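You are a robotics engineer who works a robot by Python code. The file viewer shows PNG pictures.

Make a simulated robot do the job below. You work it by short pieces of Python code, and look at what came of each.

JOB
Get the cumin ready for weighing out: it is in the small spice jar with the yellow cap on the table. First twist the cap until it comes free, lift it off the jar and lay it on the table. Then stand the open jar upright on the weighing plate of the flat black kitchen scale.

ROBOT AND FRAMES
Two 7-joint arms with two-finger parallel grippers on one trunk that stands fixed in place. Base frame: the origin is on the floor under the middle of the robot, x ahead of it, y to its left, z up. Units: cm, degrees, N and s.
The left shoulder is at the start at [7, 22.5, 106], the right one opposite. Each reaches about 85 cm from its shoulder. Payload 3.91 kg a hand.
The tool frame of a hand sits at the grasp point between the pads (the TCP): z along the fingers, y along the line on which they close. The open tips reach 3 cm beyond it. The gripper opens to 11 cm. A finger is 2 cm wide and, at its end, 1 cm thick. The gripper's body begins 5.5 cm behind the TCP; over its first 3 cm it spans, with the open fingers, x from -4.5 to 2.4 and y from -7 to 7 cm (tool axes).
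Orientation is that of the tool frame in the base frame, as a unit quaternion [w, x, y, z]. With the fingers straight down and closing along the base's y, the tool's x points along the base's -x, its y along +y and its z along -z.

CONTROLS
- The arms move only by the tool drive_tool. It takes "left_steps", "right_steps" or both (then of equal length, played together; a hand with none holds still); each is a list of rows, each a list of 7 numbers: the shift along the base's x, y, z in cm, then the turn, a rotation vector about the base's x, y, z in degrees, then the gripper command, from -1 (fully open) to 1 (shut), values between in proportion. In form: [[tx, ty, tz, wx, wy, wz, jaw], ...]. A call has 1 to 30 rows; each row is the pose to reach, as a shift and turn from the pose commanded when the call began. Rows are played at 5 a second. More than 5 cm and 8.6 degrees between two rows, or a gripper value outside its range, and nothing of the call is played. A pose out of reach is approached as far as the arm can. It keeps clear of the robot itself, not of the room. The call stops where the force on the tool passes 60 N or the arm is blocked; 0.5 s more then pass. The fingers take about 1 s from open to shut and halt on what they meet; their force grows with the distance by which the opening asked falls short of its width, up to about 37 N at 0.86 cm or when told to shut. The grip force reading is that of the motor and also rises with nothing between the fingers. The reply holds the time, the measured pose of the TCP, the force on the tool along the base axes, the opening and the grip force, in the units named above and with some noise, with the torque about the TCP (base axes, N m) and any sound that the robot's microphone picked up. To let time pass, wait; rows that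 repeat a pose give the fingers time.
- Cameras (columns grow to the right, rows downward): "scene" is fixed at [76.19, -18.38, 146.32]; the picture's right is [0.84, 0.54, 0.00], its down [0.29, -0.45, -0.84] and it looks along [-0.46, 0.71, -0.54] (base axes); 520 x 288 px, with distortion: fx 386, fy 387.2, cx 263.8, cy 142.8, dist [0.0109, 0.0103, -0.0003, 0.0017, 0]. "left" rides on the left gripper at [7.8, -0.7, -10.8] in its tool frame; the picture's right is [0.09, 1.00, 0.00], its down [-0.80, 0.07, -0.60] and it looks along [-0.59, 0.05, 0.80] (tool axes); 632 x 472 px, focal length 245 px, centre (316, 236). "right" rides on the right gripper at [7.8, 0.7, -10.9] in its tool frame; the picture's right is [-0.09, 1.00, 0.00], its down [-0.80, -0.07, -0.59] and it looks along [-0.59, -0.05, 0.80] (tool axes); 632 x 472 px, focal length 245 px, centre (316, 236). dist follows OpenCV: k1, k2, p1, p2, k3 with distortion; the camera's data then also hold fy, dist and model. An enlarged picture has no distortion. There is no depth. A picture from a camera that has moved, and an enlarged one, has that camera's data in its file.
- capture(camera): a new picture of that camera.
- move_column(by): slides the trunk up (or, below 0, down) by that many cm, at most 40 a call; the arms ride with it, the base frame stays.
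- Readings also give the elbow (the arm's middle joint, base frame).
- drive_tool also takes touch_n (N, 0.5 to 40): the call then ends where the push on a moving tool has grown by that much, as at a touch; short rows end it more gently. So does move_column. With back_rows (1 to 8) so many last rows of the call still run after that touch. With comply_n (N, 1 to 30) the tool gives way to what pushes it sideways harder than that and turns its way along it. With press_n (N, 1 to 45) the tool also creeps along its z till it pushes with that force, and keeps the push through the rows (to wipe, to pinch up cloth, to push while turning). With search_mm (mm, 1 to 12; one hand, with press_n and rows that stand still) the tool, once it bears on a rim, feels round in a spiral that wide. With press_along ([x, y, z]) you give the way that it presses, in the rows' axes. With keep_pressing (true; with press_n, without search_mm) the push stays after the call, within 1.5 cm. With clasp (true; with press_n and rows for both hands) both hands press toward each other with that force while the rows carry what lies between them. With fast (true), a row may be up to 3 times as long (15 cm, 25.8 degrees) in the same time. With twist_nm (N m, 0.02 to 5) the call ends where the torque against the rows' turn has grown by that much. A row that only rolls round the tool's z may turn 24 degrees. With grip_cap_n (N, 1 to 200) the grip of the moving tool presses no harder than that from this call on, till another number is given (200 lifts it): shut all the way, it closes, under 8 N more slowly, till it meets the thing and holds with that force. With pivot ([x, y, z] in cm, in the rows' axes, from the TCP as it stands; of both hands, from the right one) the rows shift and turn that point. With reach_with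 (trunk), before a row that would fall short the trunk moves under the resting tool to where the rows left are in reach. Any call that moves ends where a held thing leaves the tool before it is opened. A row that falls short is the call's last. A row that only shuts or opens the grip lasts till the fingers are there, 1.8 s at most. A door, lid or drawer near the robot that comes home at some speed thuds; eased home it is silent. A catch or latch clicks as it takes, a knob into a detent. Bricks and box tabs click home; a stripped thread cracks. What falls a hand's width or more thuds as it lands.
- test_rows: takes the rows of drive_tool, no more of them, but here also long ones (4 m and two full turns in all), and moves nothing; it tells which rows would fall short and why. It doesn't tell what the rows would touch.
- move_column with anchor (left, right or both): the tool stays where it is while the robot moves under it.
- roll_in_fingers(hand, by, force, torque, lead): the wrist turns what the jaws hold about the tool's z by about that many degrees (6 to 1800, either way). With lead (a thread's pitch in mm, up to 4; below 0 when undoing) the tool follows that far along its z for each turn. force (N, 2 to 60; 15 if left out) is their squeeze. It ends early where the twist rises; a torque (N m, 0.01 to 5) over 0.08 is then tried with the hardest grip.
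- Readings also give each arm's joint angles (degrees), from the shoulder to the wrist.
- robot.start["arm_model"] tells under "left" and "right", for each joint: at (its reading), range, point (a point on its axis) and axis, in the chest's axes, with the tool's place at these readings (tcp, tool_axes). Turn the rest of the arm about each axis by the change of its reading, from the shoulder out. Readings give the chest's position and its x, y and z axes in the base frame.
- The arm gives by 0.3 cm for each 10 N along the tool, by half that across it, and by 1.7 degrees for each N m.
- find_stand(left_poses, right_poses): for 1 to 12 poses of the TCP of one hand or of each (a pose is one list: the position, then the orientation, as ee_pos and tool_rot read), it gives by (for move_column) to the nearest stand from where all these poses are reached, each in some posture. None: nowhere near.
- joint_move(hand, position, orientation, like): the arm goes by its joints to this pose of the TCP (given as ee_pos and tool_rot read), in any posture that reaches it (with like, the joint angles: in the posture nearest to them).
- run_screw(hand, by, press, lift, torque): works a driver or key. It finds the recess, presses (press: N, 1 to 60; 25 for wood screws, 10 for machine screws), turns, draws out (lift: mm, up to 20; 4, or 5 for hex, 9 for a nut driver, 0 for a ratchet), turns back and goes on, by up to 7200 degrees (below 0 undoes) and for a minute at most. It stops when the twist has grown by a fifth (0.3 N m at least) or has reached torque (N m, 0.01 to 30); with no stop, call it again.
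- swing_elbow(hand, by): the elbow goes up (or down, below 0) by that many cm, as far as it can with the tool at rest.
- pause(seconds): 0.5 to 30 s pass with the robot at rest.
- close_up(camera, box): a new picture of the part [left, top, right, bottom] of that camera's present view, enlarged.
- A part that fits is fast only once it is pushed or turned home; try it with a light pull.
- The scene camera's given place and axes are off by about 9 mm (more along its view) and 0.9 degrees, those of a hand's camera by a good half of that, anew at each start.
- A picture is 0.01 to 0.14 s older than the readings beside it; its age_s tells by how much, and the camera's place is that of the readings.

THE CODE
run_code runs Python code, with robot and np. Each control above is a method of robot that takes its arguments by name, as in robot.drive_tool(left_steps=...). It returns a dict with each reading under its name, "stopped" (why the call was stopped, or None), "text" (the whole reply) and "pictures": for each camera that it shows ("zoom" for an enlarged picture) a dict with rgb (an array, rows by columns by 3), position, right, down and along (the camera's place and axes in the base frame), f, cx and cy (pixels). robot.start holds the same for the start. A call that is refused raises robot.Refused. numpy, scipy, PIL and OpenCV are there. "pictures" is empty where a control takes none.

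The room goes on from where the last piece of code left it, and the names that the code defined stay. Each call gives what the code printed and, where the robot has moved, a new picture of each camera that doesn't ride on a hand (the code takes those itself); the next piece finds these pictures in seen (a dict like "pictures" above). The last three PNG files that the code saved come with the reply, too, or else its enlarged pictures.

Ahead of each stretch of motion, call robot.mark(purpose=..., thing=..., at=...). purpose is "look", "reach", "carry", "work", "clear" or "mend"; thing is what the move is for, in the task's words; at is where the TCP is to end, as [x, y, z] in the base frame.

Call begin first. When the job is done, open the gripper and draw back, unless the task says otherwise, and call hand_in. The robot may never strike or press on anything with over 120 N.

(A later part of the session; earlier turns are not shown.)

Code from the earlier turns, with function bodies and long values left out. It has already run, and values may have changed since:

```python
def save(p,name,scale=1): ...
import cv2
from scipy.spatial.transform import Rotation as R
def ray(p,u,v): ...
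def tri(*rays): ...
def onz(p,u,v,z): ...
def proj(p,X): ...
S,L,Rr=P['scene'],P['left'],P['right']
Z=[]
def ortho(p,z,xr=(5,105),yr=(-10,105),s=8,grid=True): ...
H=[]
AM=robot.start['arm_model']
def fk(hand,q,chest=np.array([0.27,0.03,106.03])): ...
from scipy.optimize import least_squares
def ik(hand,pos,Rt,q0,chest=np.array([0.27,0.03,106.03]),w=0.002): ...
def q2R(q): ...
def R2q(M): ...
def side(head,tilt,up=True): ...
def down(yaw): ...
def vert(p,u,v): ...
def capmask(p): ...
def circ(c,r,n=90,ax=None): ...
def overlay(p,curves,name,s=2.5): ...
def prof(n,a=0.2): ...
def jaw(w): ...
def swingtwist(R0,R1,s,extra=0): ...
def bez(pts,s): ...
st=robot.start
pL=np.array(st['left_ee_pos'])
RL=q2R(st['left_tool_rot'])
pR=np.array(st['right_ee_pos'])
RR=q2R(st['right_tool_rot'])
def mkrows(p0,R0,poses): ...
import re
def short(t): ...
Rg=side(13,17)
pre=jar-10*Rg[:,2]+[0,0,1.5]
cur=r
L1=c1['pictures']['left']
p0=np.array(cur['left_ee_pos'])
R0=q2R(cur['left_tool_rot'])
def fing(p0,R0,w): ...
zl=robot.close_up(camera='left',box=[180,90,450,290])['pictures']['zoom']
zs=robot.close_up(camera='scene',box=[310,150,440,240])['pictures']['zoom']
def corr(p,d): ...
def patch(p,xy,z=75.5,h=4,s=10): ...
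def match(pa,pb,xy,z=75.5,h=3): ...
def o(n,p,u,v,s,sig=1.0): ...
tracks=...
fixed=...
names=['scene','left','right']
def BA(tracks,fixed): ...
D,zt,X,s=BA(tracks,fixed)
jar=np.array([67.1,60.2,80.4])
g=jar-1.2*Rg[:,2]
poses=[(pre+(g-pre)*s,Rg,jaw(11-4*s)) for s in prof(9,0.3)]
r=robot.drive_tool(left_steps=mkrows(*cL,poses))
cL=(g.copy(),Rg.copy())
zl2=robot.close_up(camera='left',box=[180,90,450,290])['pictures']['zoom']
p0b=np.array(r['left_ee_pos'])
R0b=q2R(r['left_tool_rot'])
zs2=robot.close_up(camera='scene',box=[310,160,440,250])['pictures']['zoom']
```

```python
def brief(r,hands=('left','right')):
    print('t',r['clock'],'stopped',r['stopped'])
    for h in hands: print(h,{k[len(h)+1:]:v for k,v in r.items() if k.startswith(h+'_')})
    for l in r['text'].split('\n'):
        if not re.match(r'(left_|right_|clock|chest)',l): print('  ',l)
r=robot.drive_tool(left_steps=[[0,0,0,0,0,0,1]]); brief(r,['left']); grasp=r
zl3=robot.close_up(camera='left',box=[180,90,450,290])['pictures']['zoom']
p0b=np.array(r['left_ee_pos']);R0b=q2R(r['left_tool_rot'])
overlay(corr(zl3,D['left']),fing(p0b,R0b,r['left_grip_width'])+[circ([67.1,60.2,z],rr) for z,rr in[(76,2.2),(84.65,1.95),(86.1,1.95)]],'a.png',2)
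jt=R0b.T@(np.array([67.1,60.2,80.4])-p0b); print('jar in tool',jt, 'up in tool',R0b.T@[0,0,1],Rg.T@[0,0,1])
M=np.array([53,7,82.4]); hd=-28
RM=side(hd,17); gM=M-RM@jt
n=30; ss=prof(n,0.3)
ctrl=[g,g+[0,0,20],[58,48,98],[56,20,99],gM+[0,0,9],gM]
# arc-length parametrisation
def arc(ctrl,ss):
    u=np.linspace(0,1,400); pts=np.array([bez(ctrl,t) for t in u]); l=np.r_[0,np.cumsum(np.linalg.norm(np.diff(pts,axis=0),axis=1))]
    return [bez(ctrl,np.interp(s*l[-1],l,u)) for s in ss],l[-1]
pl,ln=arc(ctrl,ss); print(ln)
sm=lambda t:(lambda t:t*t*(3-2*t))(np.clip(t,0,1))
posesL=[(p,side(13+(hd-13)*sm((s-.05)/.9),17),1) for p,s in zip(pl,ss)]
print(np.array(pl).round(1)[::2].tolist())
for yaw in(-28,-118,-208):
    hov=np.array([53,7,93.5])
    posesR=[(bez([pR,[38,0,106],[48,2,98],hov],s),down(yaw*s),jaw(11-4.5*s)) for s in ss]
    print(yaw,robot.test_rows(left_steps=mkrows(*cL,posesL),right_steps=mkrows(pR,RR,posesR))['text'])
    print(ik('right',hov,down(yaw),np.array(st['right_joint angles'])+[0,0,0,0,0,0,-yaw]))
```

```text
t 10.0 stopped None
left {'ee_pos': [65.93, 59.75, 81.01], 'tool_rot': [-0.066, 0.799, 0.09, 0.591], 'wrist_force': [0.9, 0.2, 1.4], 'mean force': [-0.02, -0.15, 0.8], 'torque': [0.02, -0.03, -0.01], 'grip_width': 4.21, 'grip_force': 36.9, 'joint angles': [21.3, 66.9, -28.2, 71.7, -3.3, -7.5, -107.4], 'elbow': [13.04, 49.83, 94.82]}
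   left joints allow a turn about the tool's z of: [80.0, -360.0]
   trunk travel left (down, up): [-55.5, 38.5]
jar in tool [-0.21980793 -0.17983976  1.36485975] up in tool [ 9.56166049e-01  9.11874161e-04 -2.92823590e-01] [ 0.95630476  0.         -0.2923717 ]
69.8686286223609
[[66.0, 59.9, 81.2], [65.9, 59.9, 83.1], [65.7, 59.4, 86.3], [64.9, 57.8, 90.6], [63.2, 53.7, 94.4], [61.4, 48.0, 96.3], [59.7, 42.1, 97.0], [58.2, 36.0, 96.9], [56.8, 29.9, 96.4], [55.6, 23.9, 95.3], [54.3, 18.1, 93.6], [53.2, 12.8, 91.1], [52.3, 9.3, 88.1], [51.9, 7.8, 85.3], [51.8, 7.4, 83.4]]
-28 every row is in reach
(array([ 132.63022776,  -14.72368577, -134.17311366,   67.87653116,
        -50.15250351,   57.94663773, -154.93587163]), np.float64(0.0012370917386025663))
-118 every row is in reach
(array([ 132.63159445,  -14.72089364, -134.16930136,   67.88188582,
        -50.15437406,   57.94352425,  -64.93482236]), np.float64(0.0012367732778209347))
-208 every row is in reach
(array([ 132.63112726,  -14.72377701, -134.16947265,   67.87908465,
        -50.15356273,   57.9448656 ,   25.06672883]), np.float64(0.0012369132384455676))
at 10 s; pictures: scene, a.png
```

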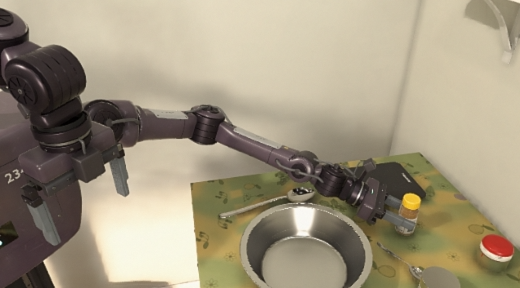

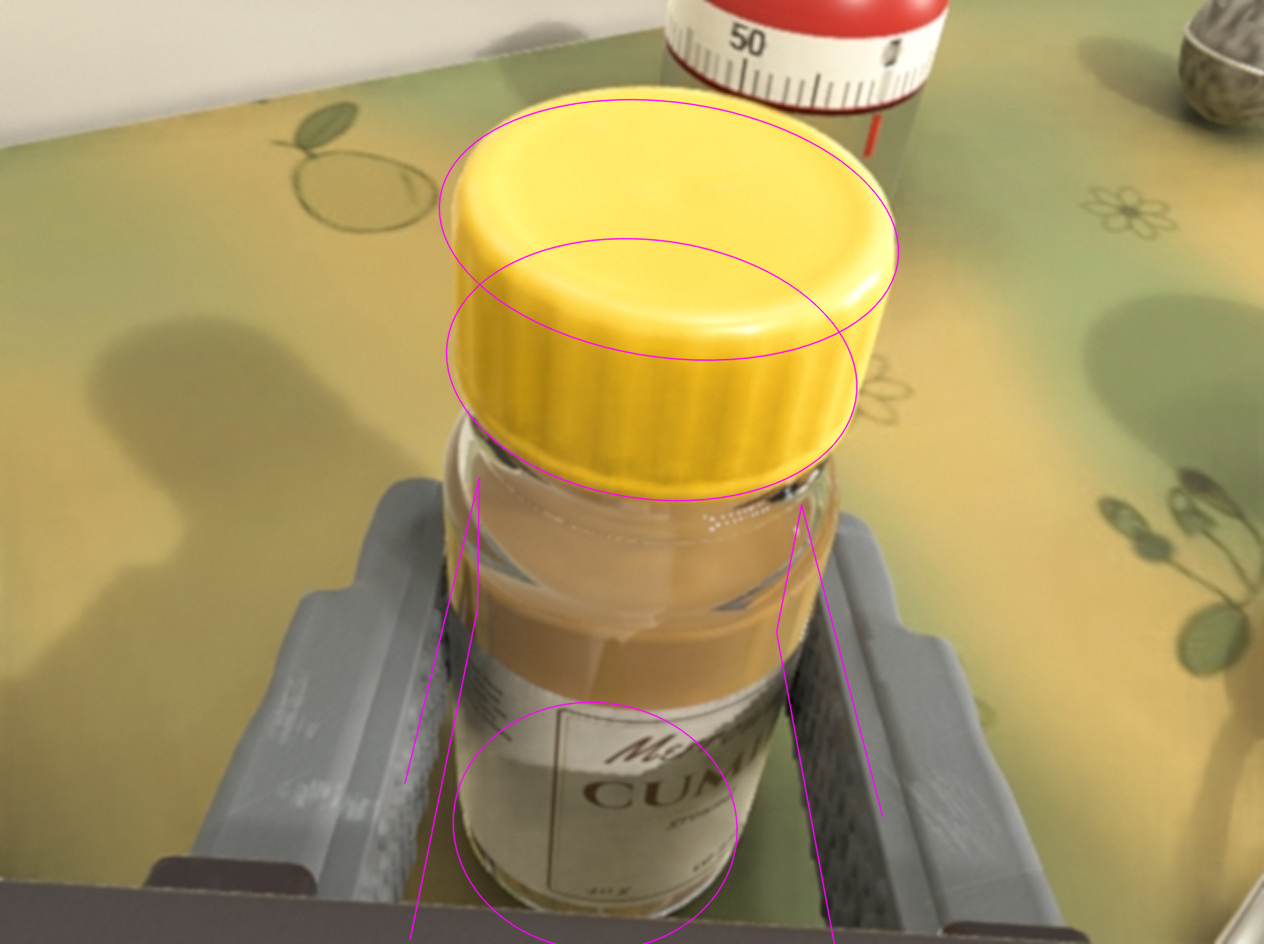

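```python
from scipy.spatial import cKDTree
def box(x,y,z,st=0.7): 
    return np.stack(np.meshgrid(*[np.linspace(a,b,max(2,int((b-a)/st)+1)) for a,b in(x,y,z)]),-1).reshape(-1,3)
def handpts(w):
    cyl=box((-4,4),(-4,4),(-23,-10),1);cyl=cyl[np.hypot(cyl[:,0],cyl[:,1])<4.1]
    return np.vstack([box((-1,1),(w/2,w/2+1.5),(-5.5,3)),box((-1,1),(-w/2-1.5,-w/2),(-5.5,3)),box((-2.4,2.4),(-6,6),(-10,-5.5)),box((-4.5,-2),(-1.8,1.8),(-10,-5.5)),box((6.9,10.2),(-2,2),(-13.4,-10.1)),cyl])
jt=np.array([-0.1,0,1.35]); upt=Rg.T@[0,0,1]
def jarpts(p,Rm):
    c=p+Rm@jt; return np.vstack([circ(c+[0,0,z],rr,20) for z in np.linspace(-4.4,5.9,12) for rr in (1,2.1)])
def bowl_d(pts):
    rr=np.hypot(pts[:,0]-52.2,pts[:,1]-35.3); return np.hypot(np.maximum(rr-14.3,0),np.maximum(pts[:,2]-83.2,0)).min()
gM=M-RM@jt
ctrl=[g,g+[0,0,17],[58,48,95],[55,14,95],gM+[0,0,6],gM]
ss=np.r_[prof(26,0.3),np.ones(4)]
pl,ln=arc(ctrl,ss)
posesL=[(p,side(13+(hd-13)*sm((s-.05)/.9),17),1) for p,s in zip(pl,ss)]
yawR=-120; hov=np.array([53,7,93.0])
sr=np.r_[np.zeros(6),prof(24,0.3)]
pr,_=arc([pR,[38,-3,105],[48,-1,97],hov],sr)
posesR=[(p,swingtwist(RR,down(yawR),s)[0],jaw(11-4.8*s)) for p,s in zip(pr,sr)]
out=[]
for (a,Ra,_),(b,Rb,j) in zip(posesL,posesR):
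    A=np.vstack([handpts(4.2)@Ra.T+a,jarpts(a,Ra)]);B=handpts((1-j)*5.5)@Rb.T+b
    out.append((round(cKDTree(A).query(B)[0].min(),1),round(bowl_d(A),1)))
print(np.array(out).T)
print(robot.test_rows(left_steps=mkrows(*cL,posesL),right_steps=mkrows(pR,RR,posesR))['text'])
```

```text
[[45.2 44.8 44.2 43.3 42.  40.2 37.8 35.4 33.2 31.3 29.6 28.2 26.3 23.4
  20.7 18.1 15.1 12.2  9.7  7.8  5.9  4.   3.2  2.9  2.8  2.8  2.5  2.2
   2.1  2. ]
 [ 3.   2.9  2.9  3.6  5.   6.2  6.3  6.2  5.4  5.7  5.9  5.9  5.8  5.6
   5.3  4.8  4.2  3.5  4.4  5.1  4.9  4.8  4.8  4.6  4.5  4.5  4.5  4.5
   4.5  4.5]]
every row is in reach
at 10 s; pictures: scene
```

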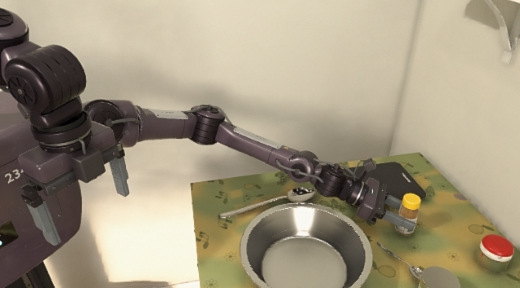

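```python
ctrl=[g,g+[0,0,18],[58,48,96],[55,14,96],gM+[0,0,6],gM]
pl,ln=arc(ctrl,ss)
posesL=[(p,side(13+(hd-13)*sm((s-.05)/.9),17),1) for p,s in zip(pl,ss)]
hov=np.array([53,7,93.3])
sr=np.r_[np.zeros(8),prof(22,0.25)]
pr,_=arc([pR,[38,-3,105],[48,-1,97],hov],sr)
posesR=[(p,swingtwist(RR,down(yawR),s)[0],jaw(11-4.8*s)) for p,s in zip(pr,sr)]
rl,rr_=mkrows(*cL,posesL),mkrows(pR,RR,posesR)
t=robot.test_rows(left_steps=rl,right_steps=rr_)['text']; assert 'every row' in t,t
robot.mark(purpose='carry',thing='cumin jar, to where the right hand can twist its cap',at=gM.tolist())
r=robot.drive_tool(left_steps=rl,right_steps=rr_); brief(r); cur=r
cL=(gM.copy(),RM.copy()); cR=(hov.copy(),down(yawR))
def pose(r,h): return np.array(r[h+'_ee_pos']),q2R(r[h+'_tool_rot'])
pl_,Rl_=pose(r,'left');pr_,Rr_=pose(r,'right')
jc=pl_+Rl_@jt; up=Rl_@upt; print(gM,jc,up)
curves=fing(pr_,Rr_,r['right_grip_width'])+fing(pl_,Rl_,4.3)+[circ(jc+up*z,1.95) for z in(4.2,5.7)]
L2=robot.capture(camera='left')['pictures']['left'];R2=robot.capture(camera='right')['pictures']['right']
zr=robot.close_up(camera='right',box=[200,70,440,260])['pictures']['zoom']
overlay(corr(L2,D['left']),curves,'a.png',2);save(R2,'b.png',2);overlay(corr(zr,D['right']),curves,'c.png',2)
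```

```text
t 17.3 stopped None
left {'ee_pos': [51.84, 7.48, 83.0], 'tool_rot': [0.144, 0.782, -0.194, 0.575], 'wrist_force': [-0.4, 0.3, -0.9], 'torque': [0.01, 0.03, 0.0], 'grip_width': 4.21, 'grip_force': 36.9, 'joint angles': [14.4, 49.6, -44.6, 126.1, 3.2, -34.9, -133.6], 'elbow': [13.26, 44.35, 86.47]}
right {'ee_pos': [52.9, 6.87, 93.39], 'tool_rot': [0.0, 0.866, 0.5, 0.001], 'wrist_force': [-0.4, 0.1, 0.5], 'torque': [-0.01, 0.0, 0.01], 'grip_width': 6.31, 'grip_force': 0.2, 'joint angles': [124.5, -10.8, -120.0, 62.6, -73.4, 46.3, -78.7], 'elbow': [31.98, -15.12, 121.5]}
   left joints allow a turn about the tool's z of: [50.0, -230.0]
   right joints allow a turn about the tool's z of: [250.0, -100.0]
   trunk travel left (down, up): [-55.5, 38.5]
[51.88591946  7.59236713 82.89033228] [52.95164873  6.88886298 82.50271324] [ 5.86596093e-03 -7.18808574e-04  9.99982537e-01]
at 17 s; pictures: scene, a.png, b.png, c.png
```

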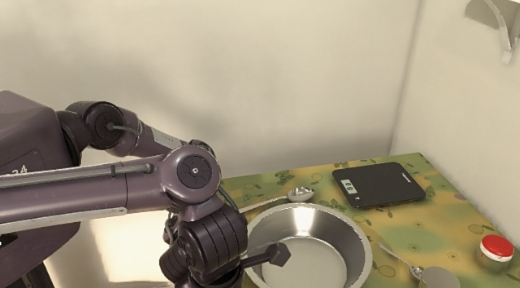

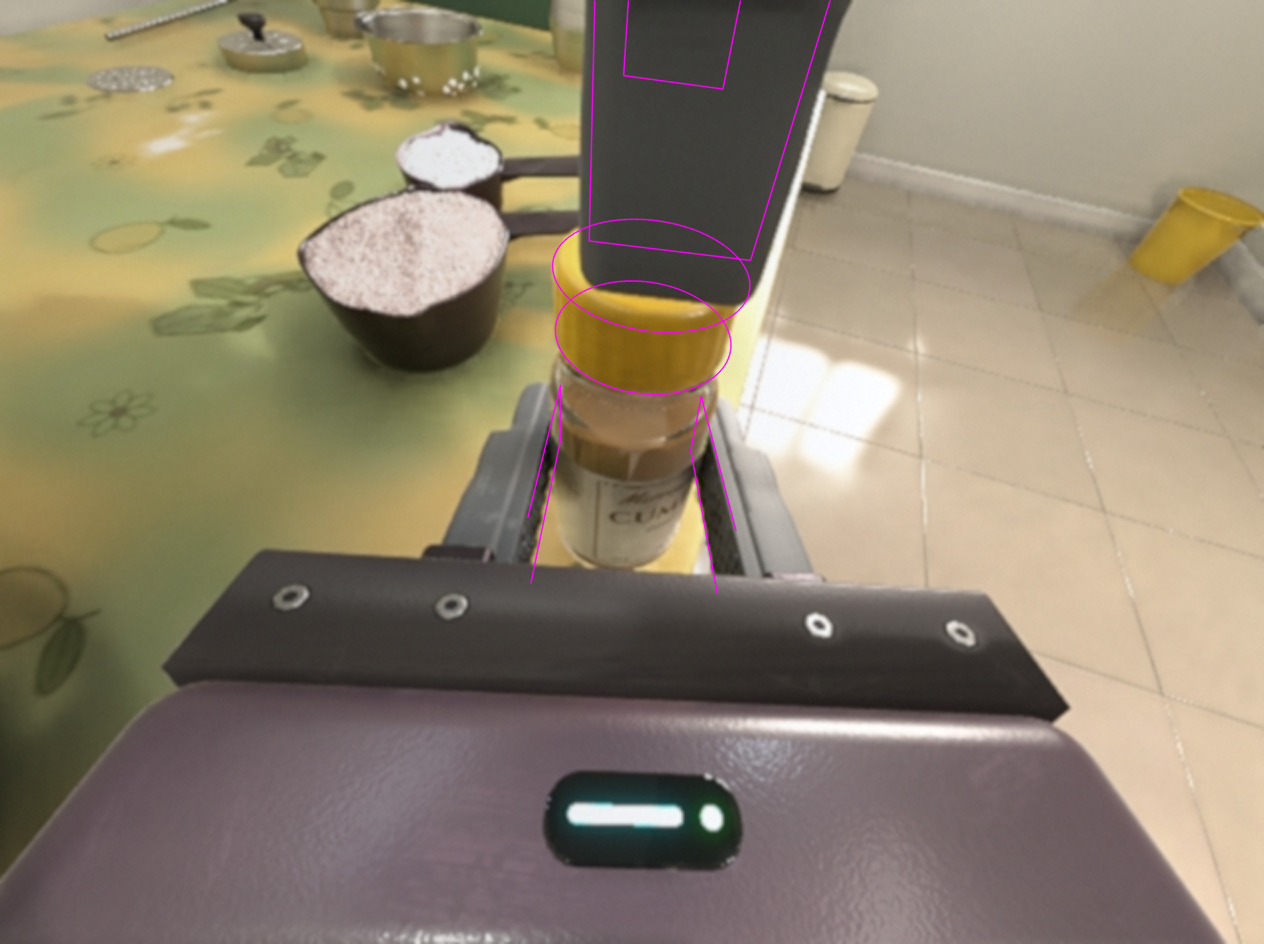

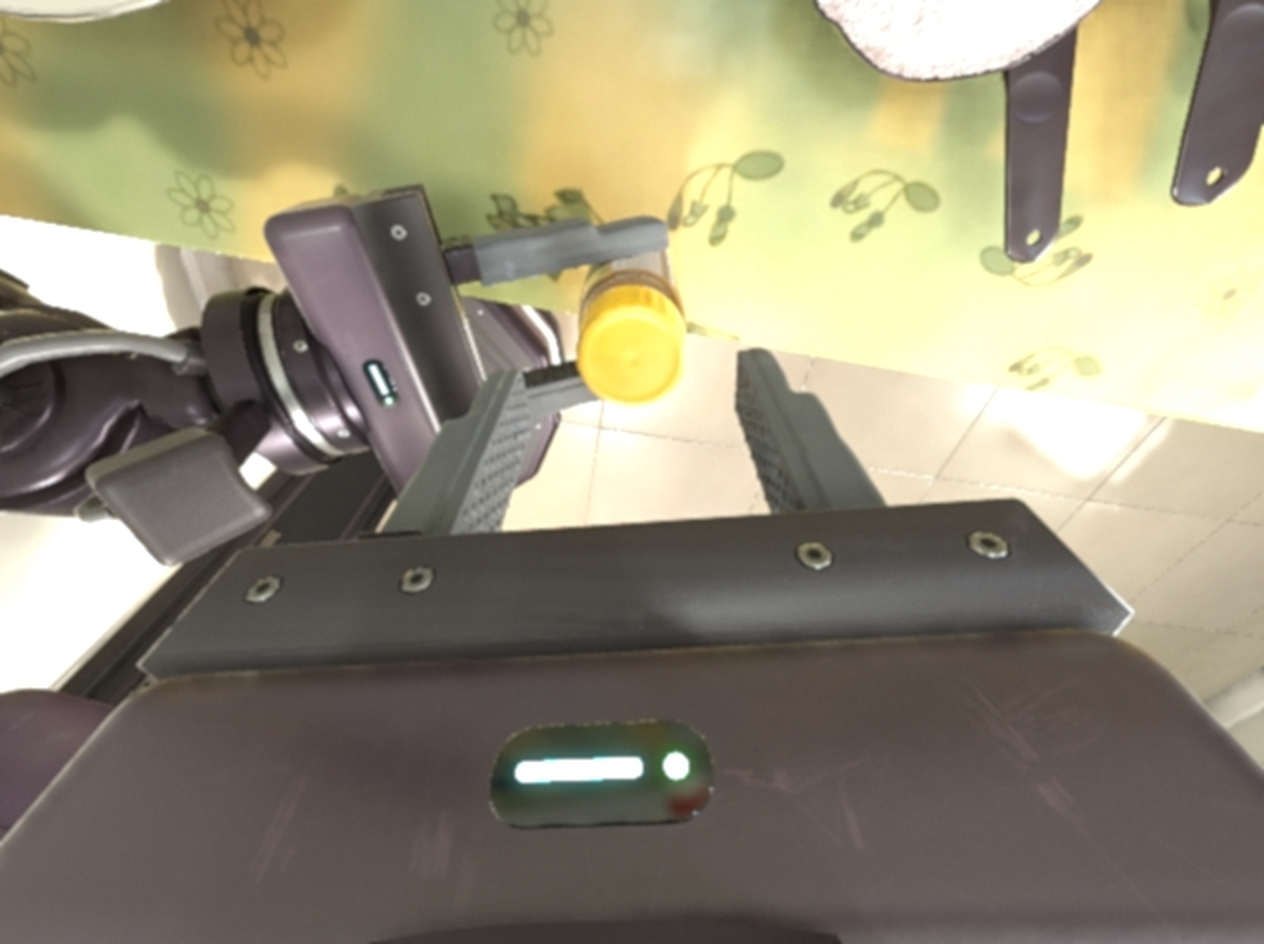

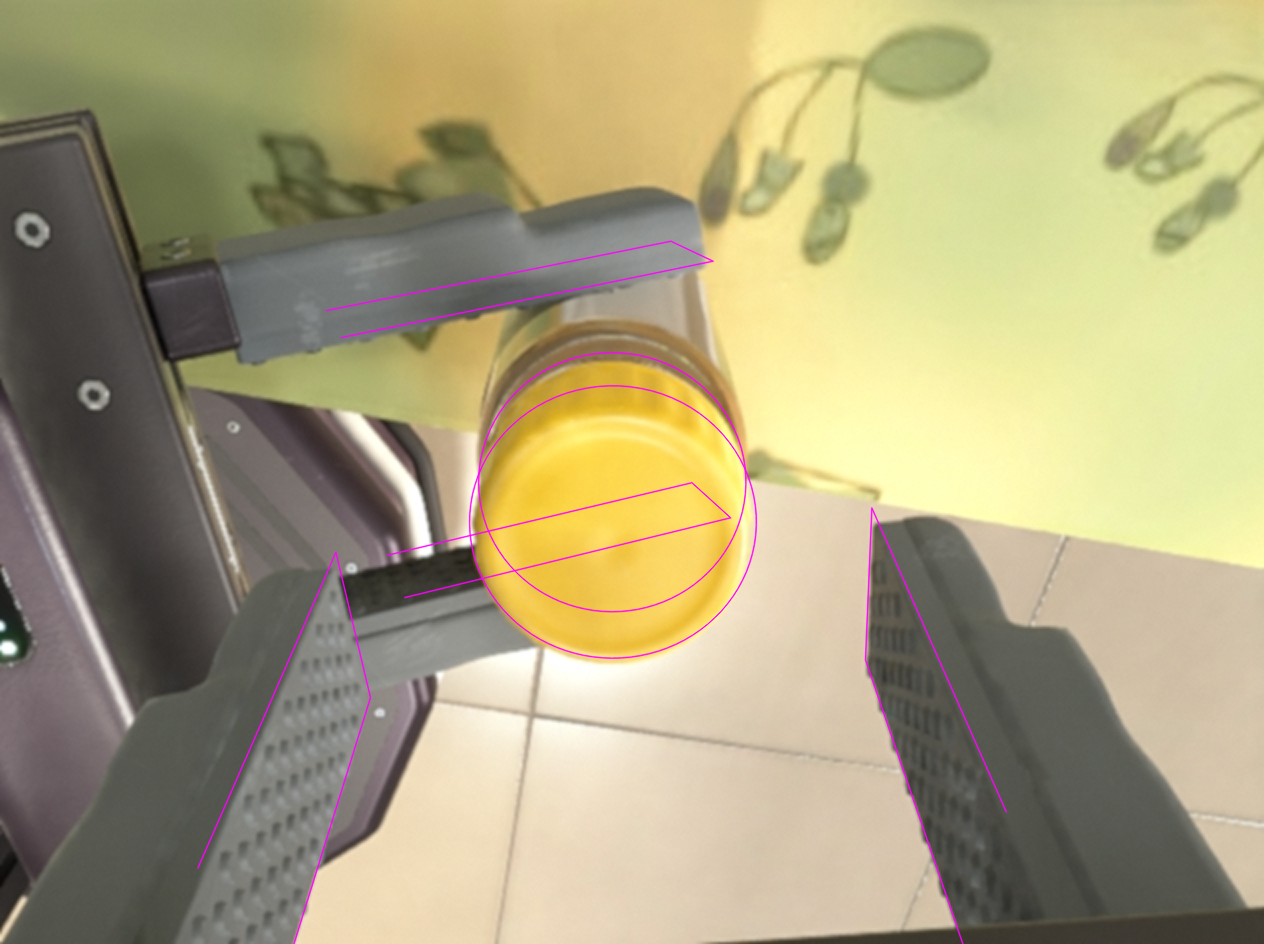

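```python
gc=np.array([53.02,6.97,89.65])
robot.mark(purpose='reach',thing='yellow cap',at=gc.tolist())
poses=[(hov+(gc-hov)*s,down(yawR),jaw(6.2-1.0*s)) for s in prof(5,0.3)]
r=robot.drive_tool(right_steps=mkrows(*cR,poses)); brief(r); cur=r
cR=(gc.copy(),down(yawR))
def look(r,extra=()):
    global zl,zr
    pl_,Rl_=pose(r,'left');pr_,Rr_=pose(r,'right')
    jc=pl_+Rl_@jt; up=Rl_@upt; print('jar',jc.round(2),up.round(3))
    curves=fing(pr_,Rr_,r['right_grip_width'])+[circ(jc+up*z,1.95) for z in(4.2,5.7)]+list(extra)
    zl=robot.close_up(camera='left',box=[170,60,470,290])['pictures']['zoom']
    zr=robot.close_up(camera='right',box=[200,90,440,280])['pictures']['zoom']
    overlay(corr(zl,D['left']),curves,'a.png',1.7);overlay(corr(zr,D['right']),curves,'b.png',1.7)
look(r)
```

```text
t 18.7 stopped None
left {'ee_pos': [51.85, 7.37, 83.1], 'tool_rot': [0.144, 0.781, -0.195, 0.575], 'wrist_force': [0.6, 1.0, -1.3], 'torque': [0.06, -0.02, 0.02], 'grip_width': 4.21, 'grip_force': 37.2, 'joint angles': [14.5, 49.6, -44.5, 126.2, 3.1, -35.0, -133.5], 'elbow': [13.26, 44.35, 86.47]}
right {'ee_pos': [52.86, 6.86, 89.51], 'tool_rot': [0.0, 0.866, 0.501, -0.002], 'wrist_force': [-0.8, 0.2, -0.9], 'torque': [0.0, -0.02, 0.06], 'grip_width': 5.3, 'grip_force': 0.1, 'joint angles': [120.5, -10.0, -119.9, 64.8, -70.8, 41.8, -76.2], 'elbow': [32.65, -15.61, 120.12]}
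   right joints allow a turn about the tool's z of: [250.0, -110.0]
   trunk travel left (down, up): [-55.5, 38.5]
jar [52.96  6.78 82.6 ] [ 0.004 -0.002  1.   ]
at 19 s; pictures: scene, a.png, b.png
```

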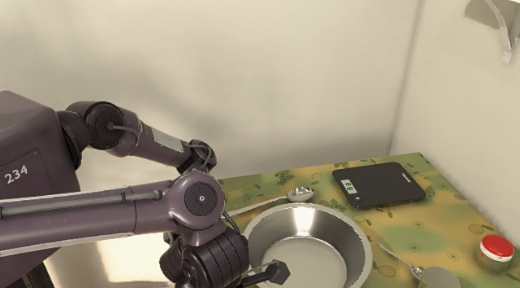

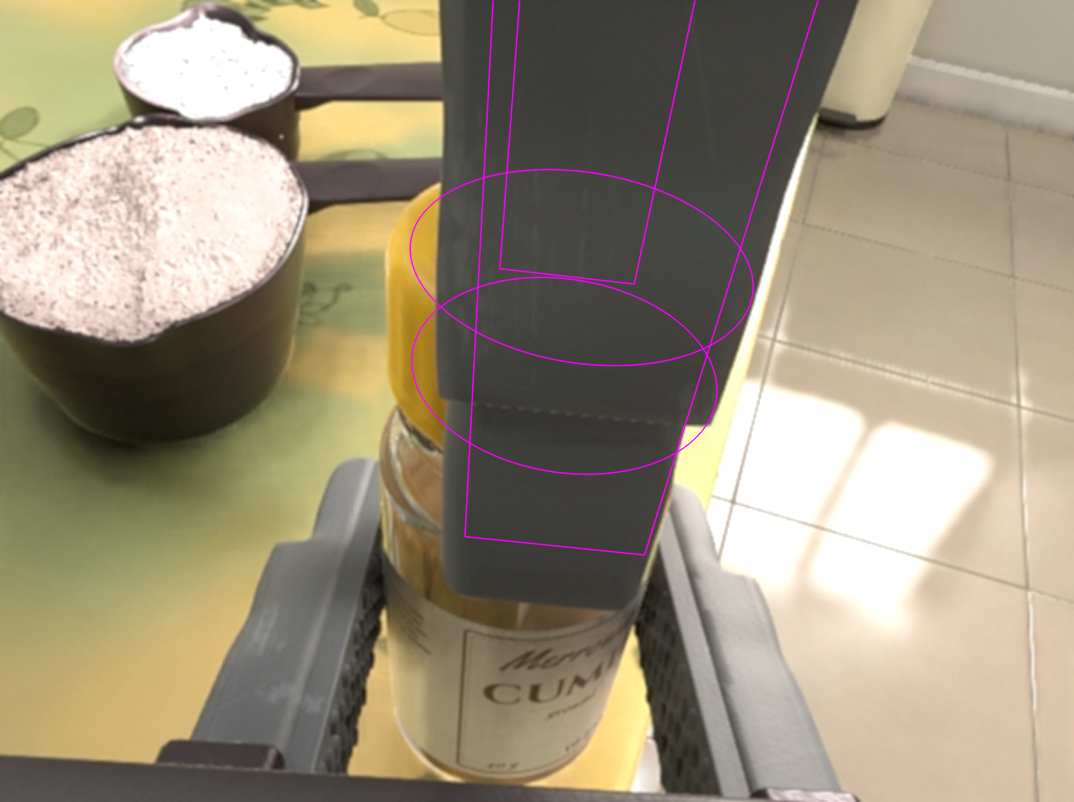

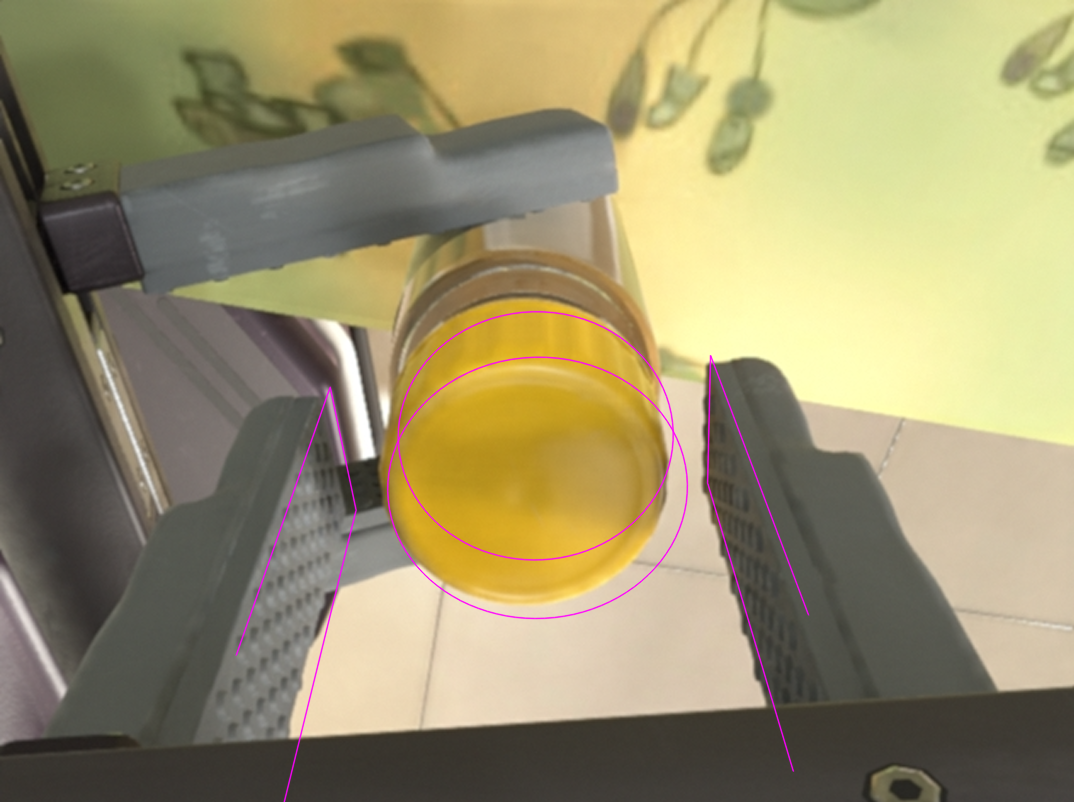

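```python
robot.mark(purpose='work',thing='yellow cap: twist it until it comes free',at=gc.tolist())
r=robot.drive_tool(right_steps=[[0,0,0,0,0,0,1]]); brief(r)
if 3.4<r['right_grip_width']<4.1 and np.linalg.norm(r['right_wrist_force'])<12:
    rows=[[0,0,0.07*s,0,0,90*s,1] for s in prof(9,0.35)]
    r=robot.drive_tool(right_steps=rows,twist_nm=2.0); brief(r)
cur=r; look(r)
```

```text
t 19.7 stopped None
left {'ee_pos': [51.8, 7.53, 83.07], 'tool_rot': [0.144, 0.78, -0.195, 0.578], 'wrist_force': [-0.4, 1.1, -0.8], 'mean force': [-0.56, 0.61, -1.29], 'torque': [-0.08, 0.03, 0.02], 'grip_width': 4.21, 'grip_force': 36.9, 'joint angles': [14.3, 49.7, -44.6, 126.2, 3.6, -34.7, -133.9], 'elbow': [13.23, 44.71, 86.72]}
right {'ee_pos': [52.87, 7.03, 89.67], 'tool_rot': [0.002, 0.866, 0.5, 0.003], 'wrist_force': [1.6, -0.5, 0.2], 'mean force': [0.47, -0.31, 0.29], 'torque': [0.03, -0.1, 0.04], 'grip_width': 3.8, 'grip_force': 37.2, 'joint angles': [120.6, -9.6, -119.6, 65.4, -70.6, 41.0, -75.8], 'elbow': [32.78, -15.61, 120.08]}
   right joints allow a turn about the tool's z of: [250.0, -110.0]
   trunk travel left (down, up): [-55.5, 38.5]
t 21.9 stopped None
left {'ee_pos': [51.58, 7.36, 83.01], 'tool_rot': [0.145, 0.779, -0.196, 0.578], 'wrist_force': [-3.7, -0.2, -1.9], 'torque': [-0.11, -0.07, 0.02], 'grip_width': 4.21, 'grip_force': 36.7, 'joint angles': [14.2, 49.6, -44.8, 126.2, 4.1, -34.6, -134.3], 'elbow': [13.25, 44.19, 86.52]}
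right {'ee_pos': [52.98, 6.81, 89.69], 'tool_rot': [0.002, 0.259, 0.966, 0.001], 'wrist_force': [3.0, 0.4, 0.6], 'torque': [0.12, -0.18, -0.03], 'grip_width': 3.8, 'grip_force': 37.2, 'joint angles': [130.3, -13.0, -134.3, 72.2, -46.9, 52.2, -149.6], 'elbow': [29.63, -14.31, 123.26]}
   right joints allow a turn about the tool's z of: [340.0, -30.0]
   trunk travel left (down, up): [-55.5, 38.5]
jar [52.69  6.76 82.52] [-0.002  0.001  1.   ]
at 22 s; pictures: scene, a.png, b.png
```

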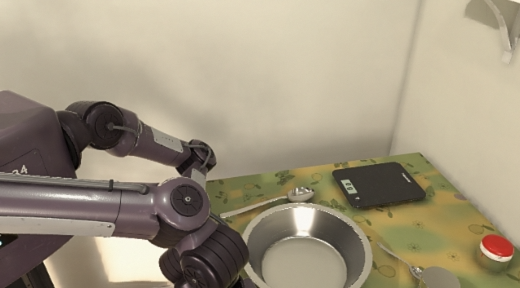

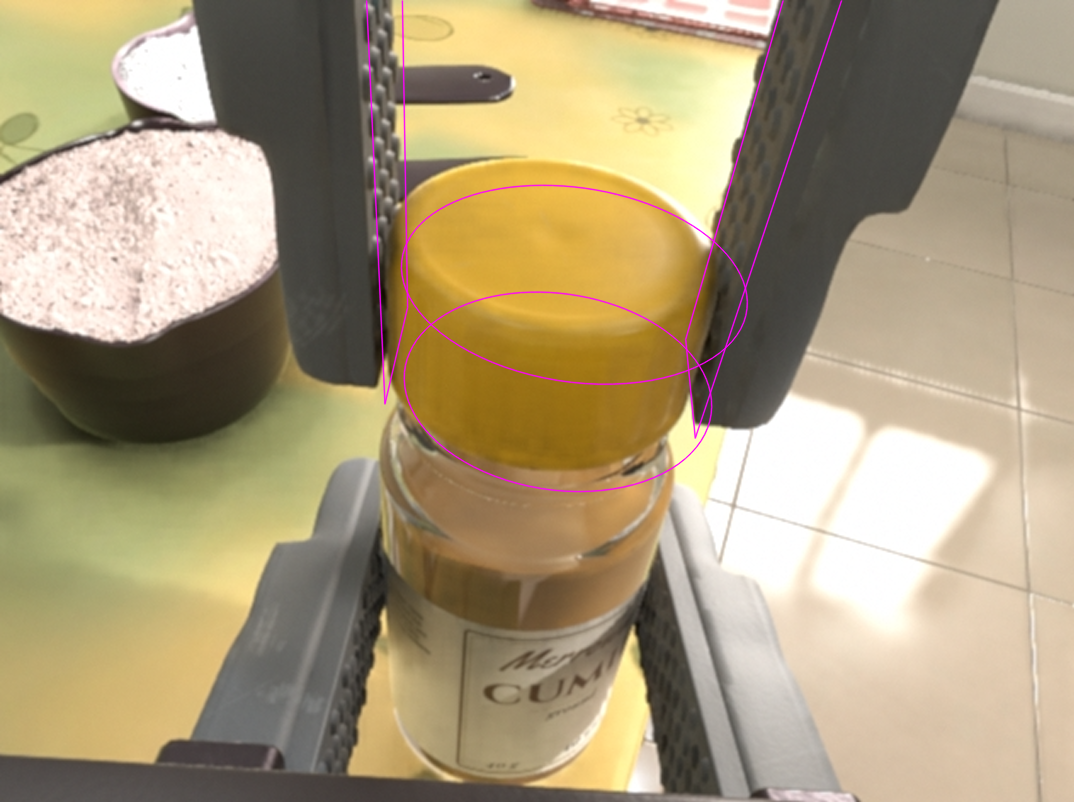

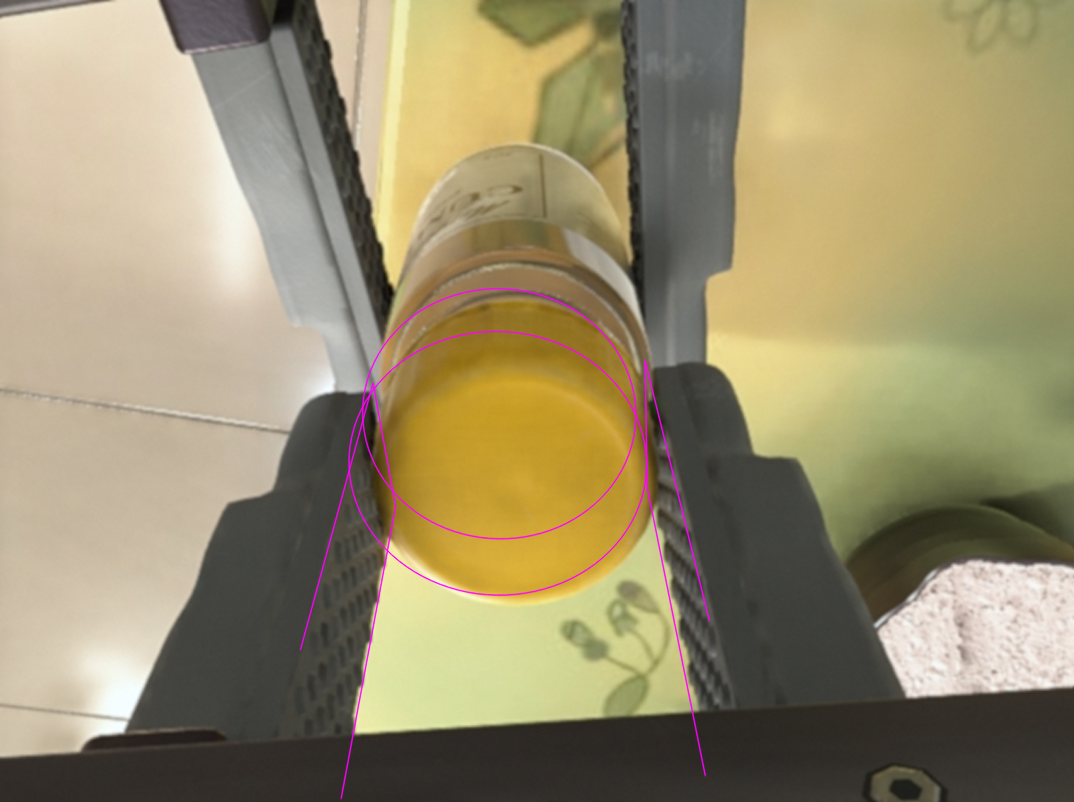

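```python
r=robot.roll_in_fingers(hand='right',by=-720,force=15,torque=0.8,lead=-3); brief(r); cur=r; look(r)
```

```text
t 32.8 stopped it has come off its thread and is still held
left {'ee_pos': [51.83, 7.51, 83.06], 'tool_rot': [0.143, 0.779, -0.196, 0.578], 'wrist_force': [-1.0, 0.1, -1.7], 'torque': [-0.02, 0.03, -0.01], 'grip_width': 4.21, 'grip_force': 36.5, 'joint angles': [14.4, 49.5, -44.7, 126.1, 3.8, -34.8, -134.2], 'elbow': [13.63, 44.47, 86.29]}
right {'ee_pos': [52.81, 6.86, 90.39], 'tool_rot': [0.003, 0.169, 0.986, 0.002], 'wrist_force': [-0.6, -0.6, 0.7], 'torque': [0.0, 0.03, 0.0], 'grip_width': 3.85, 'grip_force': 13.3, 'joint angles': [134.1, -14.4, -138.4, 74.5, -37.4, 54.8, -153.4], 'elbow': [28.8, -13.71, 125.08]}
   trunk travel left (down, up): [-55.5, 38.5]
   fingers rolled: -190.0
   strokes: 2
   stopped: it has come off its thread and is still held
jar [52.94  6.92 82.57] [-0.003 -0.003  1.   ]
at 33 s; pictures: scene, a.png, b.png
```

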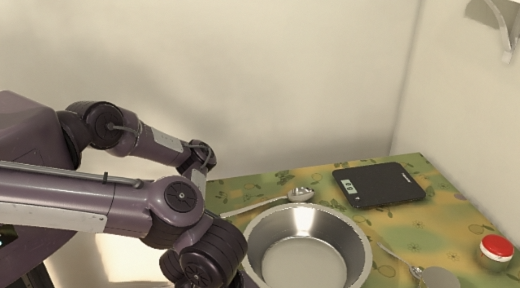

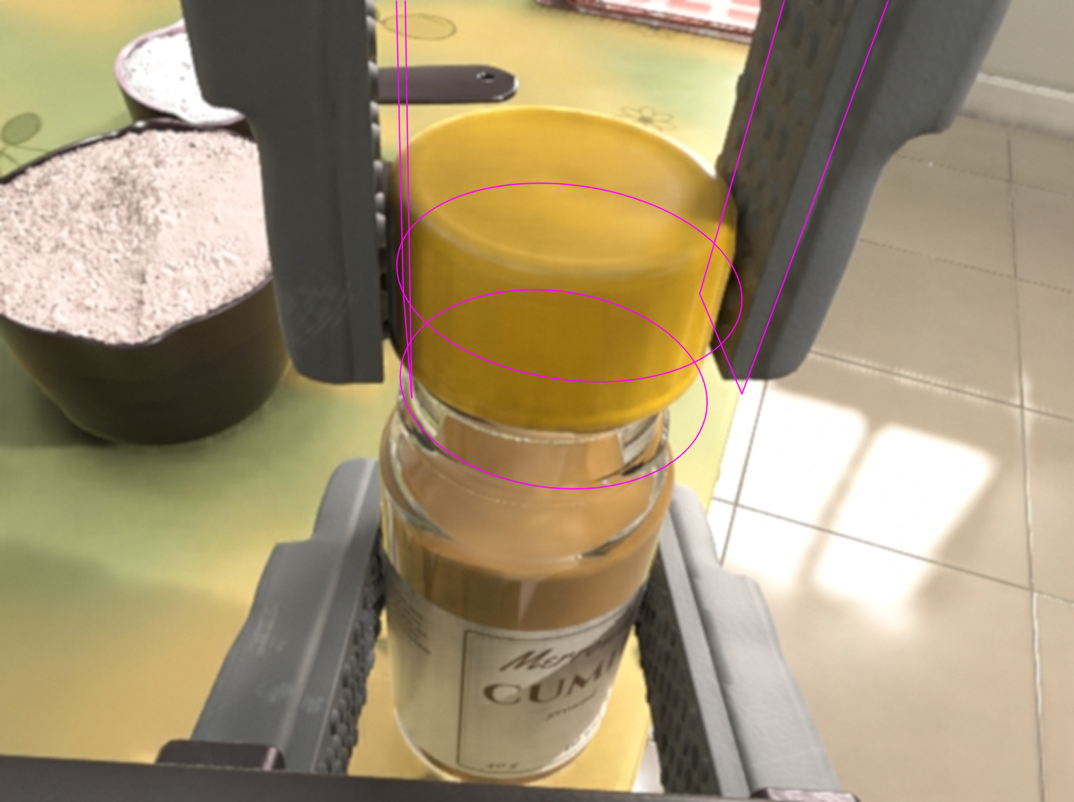

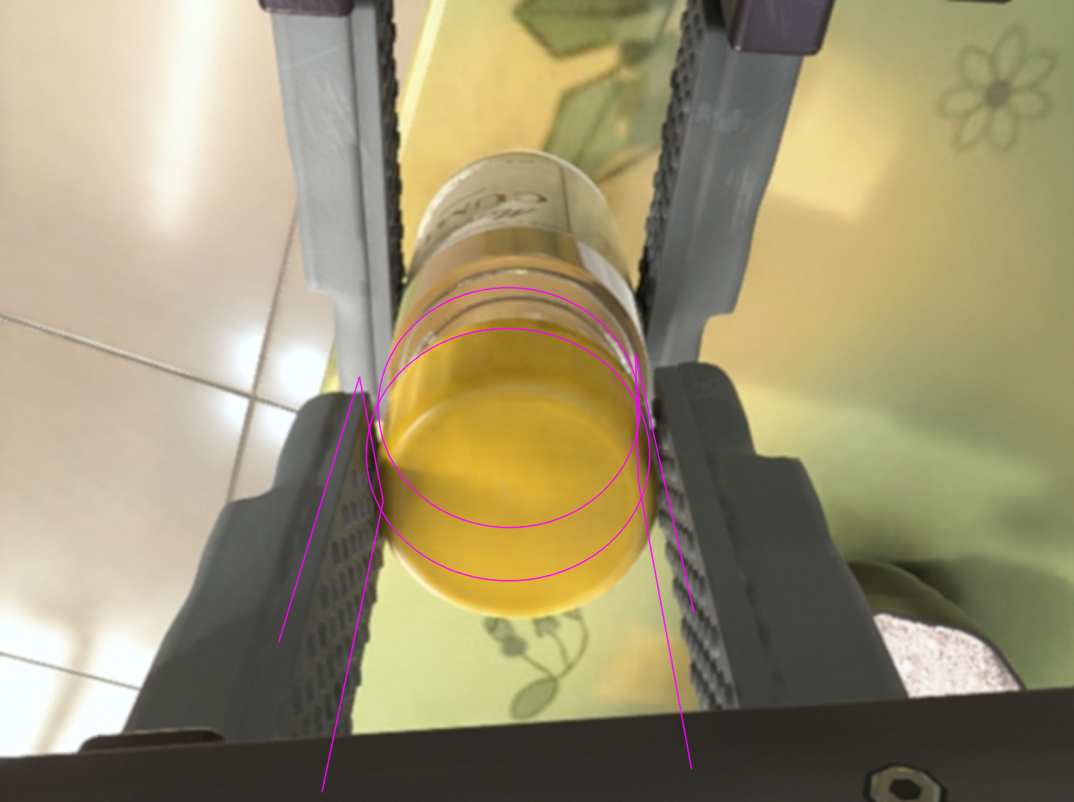

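```python
pr_,Rr_=pose(cur,'right')
robot.mark(purpose='carry',thing='yellow cap: lift it off the jar',at=(pr_+[0,0,3.2]).tolist())
r=robot.drive_tool(right_steps=[[0,0,3.2*s,0,0,0,1] for s in prof(6,0.3)],grip_cap_n=15,touch_n=8); brief(r); cur=r; look(r)
rgL=np.array(AM['left']['range']); mid=rgL.mean(1); hw=(rgL[:,1]-rgL[:,0])/2
def ikopt(pos,Rt,q0,k):
    def f(q):
        p,Rm,_=fk('left',q)
        return np.r_[p-pos,np.degrees(R.from_matrix(Rm@Rt.T).as_rotvec())*0.5,0.5*np.abs((q-mid)/hw)**(k/2)]
    return least_squares(f,q0,bounds=(rgL[:,0],rgL[:,1])).x
for rr in (grasp,cur):
    q0=np.array(rr['left_joint angles']); print(q0,rr['left_elbow'])
    for k in(2,4):
        q=ikopt(*pose(rr,'left'),q0,k); print('  ',k,q.round(0),fk('left',q)[2][3].round(0))
Sz=corr(Z[0],D['scene'])
cs=np.array([onz(Sz,u/2,v/2,77.95) for u,v in[(207,160),(563,110),(723,302),(328,358)]]); print(cs,cs.mean(0),'display',onz(Sz,305/2,243/2,77.95),'button',onz(Sz,348/2,306/2,78.1))
```

```text
t 34.6 stopped None
left {'ee_pos': [51.82, 7.51, 83.08], 'tool_rot': [0.143, 0.779, -0.196, 0.578], 'wrist_force': [-0.4, -0.3, -1.0], 'torque': [0.03, 0.01, -0.02], 'grip_width': 4.21, 'grip_force': 36.8, 'joint angles': [14.4, 49.5, -44.7, 126.1, 3.8, -34.8, -134.2], 'elbow': [13.63, 44.47, 86.29]}
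right {'ee_pos': [52.9, 6.89, 93.62], 'tool_rot': [0.003, 0.169, 0.986, 0.003], 'wrist_force': [0.1, -0.5, 0.1], 'torque': [0.05, 0.01, 0.01], 'grip_width': 3.85, 'grip_force': 13.1, 'joint angles': [136.3, -14.0, -136.5, 72.3, -42.3, 58.4, -157.2], 'elbow': [27.86, -13.85, 125.87]}
   right joints allow a turn about the tool's z of: [350.0, 0.0]
   trunk travel left (down, up): [-55.5, 38.5]
jar [52.93  6.92 82.59] [-0.003 -0.003  1.   ]
[  21.3   66.9  -28.2   71.7   -3.3   -7.5 -107.4] [13.04, 49.83, 94.82]
   2 [  31.   70.  -45.   70.    1.   -6. -100.] [14. 50. 97.]
   4 [ 38.  72. -56.  70.   3.  -7. -96.] [15. 50. 98.]
[  14.4   49.5  -44.7  126.1    3.8  -34.8 -134.2] [13.63, 44.47, 86.29]
   2 [  28.   56.  -61.  125.   10.  -34. -127.] [17. 46. 91.]
   4 [  37.   58.  -70.  125.   13.  -35. -123.] [18. 47. 93.]
[[42.27 70.49 77.95]
 [57.61 86.11 77.95]
 [69.49 73.59 77.95]
 [54.14 58.73 77.95]] [55.8775 72.23   77.95  ] display [49.73 66.55 77.95] button [53.57 62.79 78.1 ]
at 35 s; pictures: scene, a.png, b.png
```

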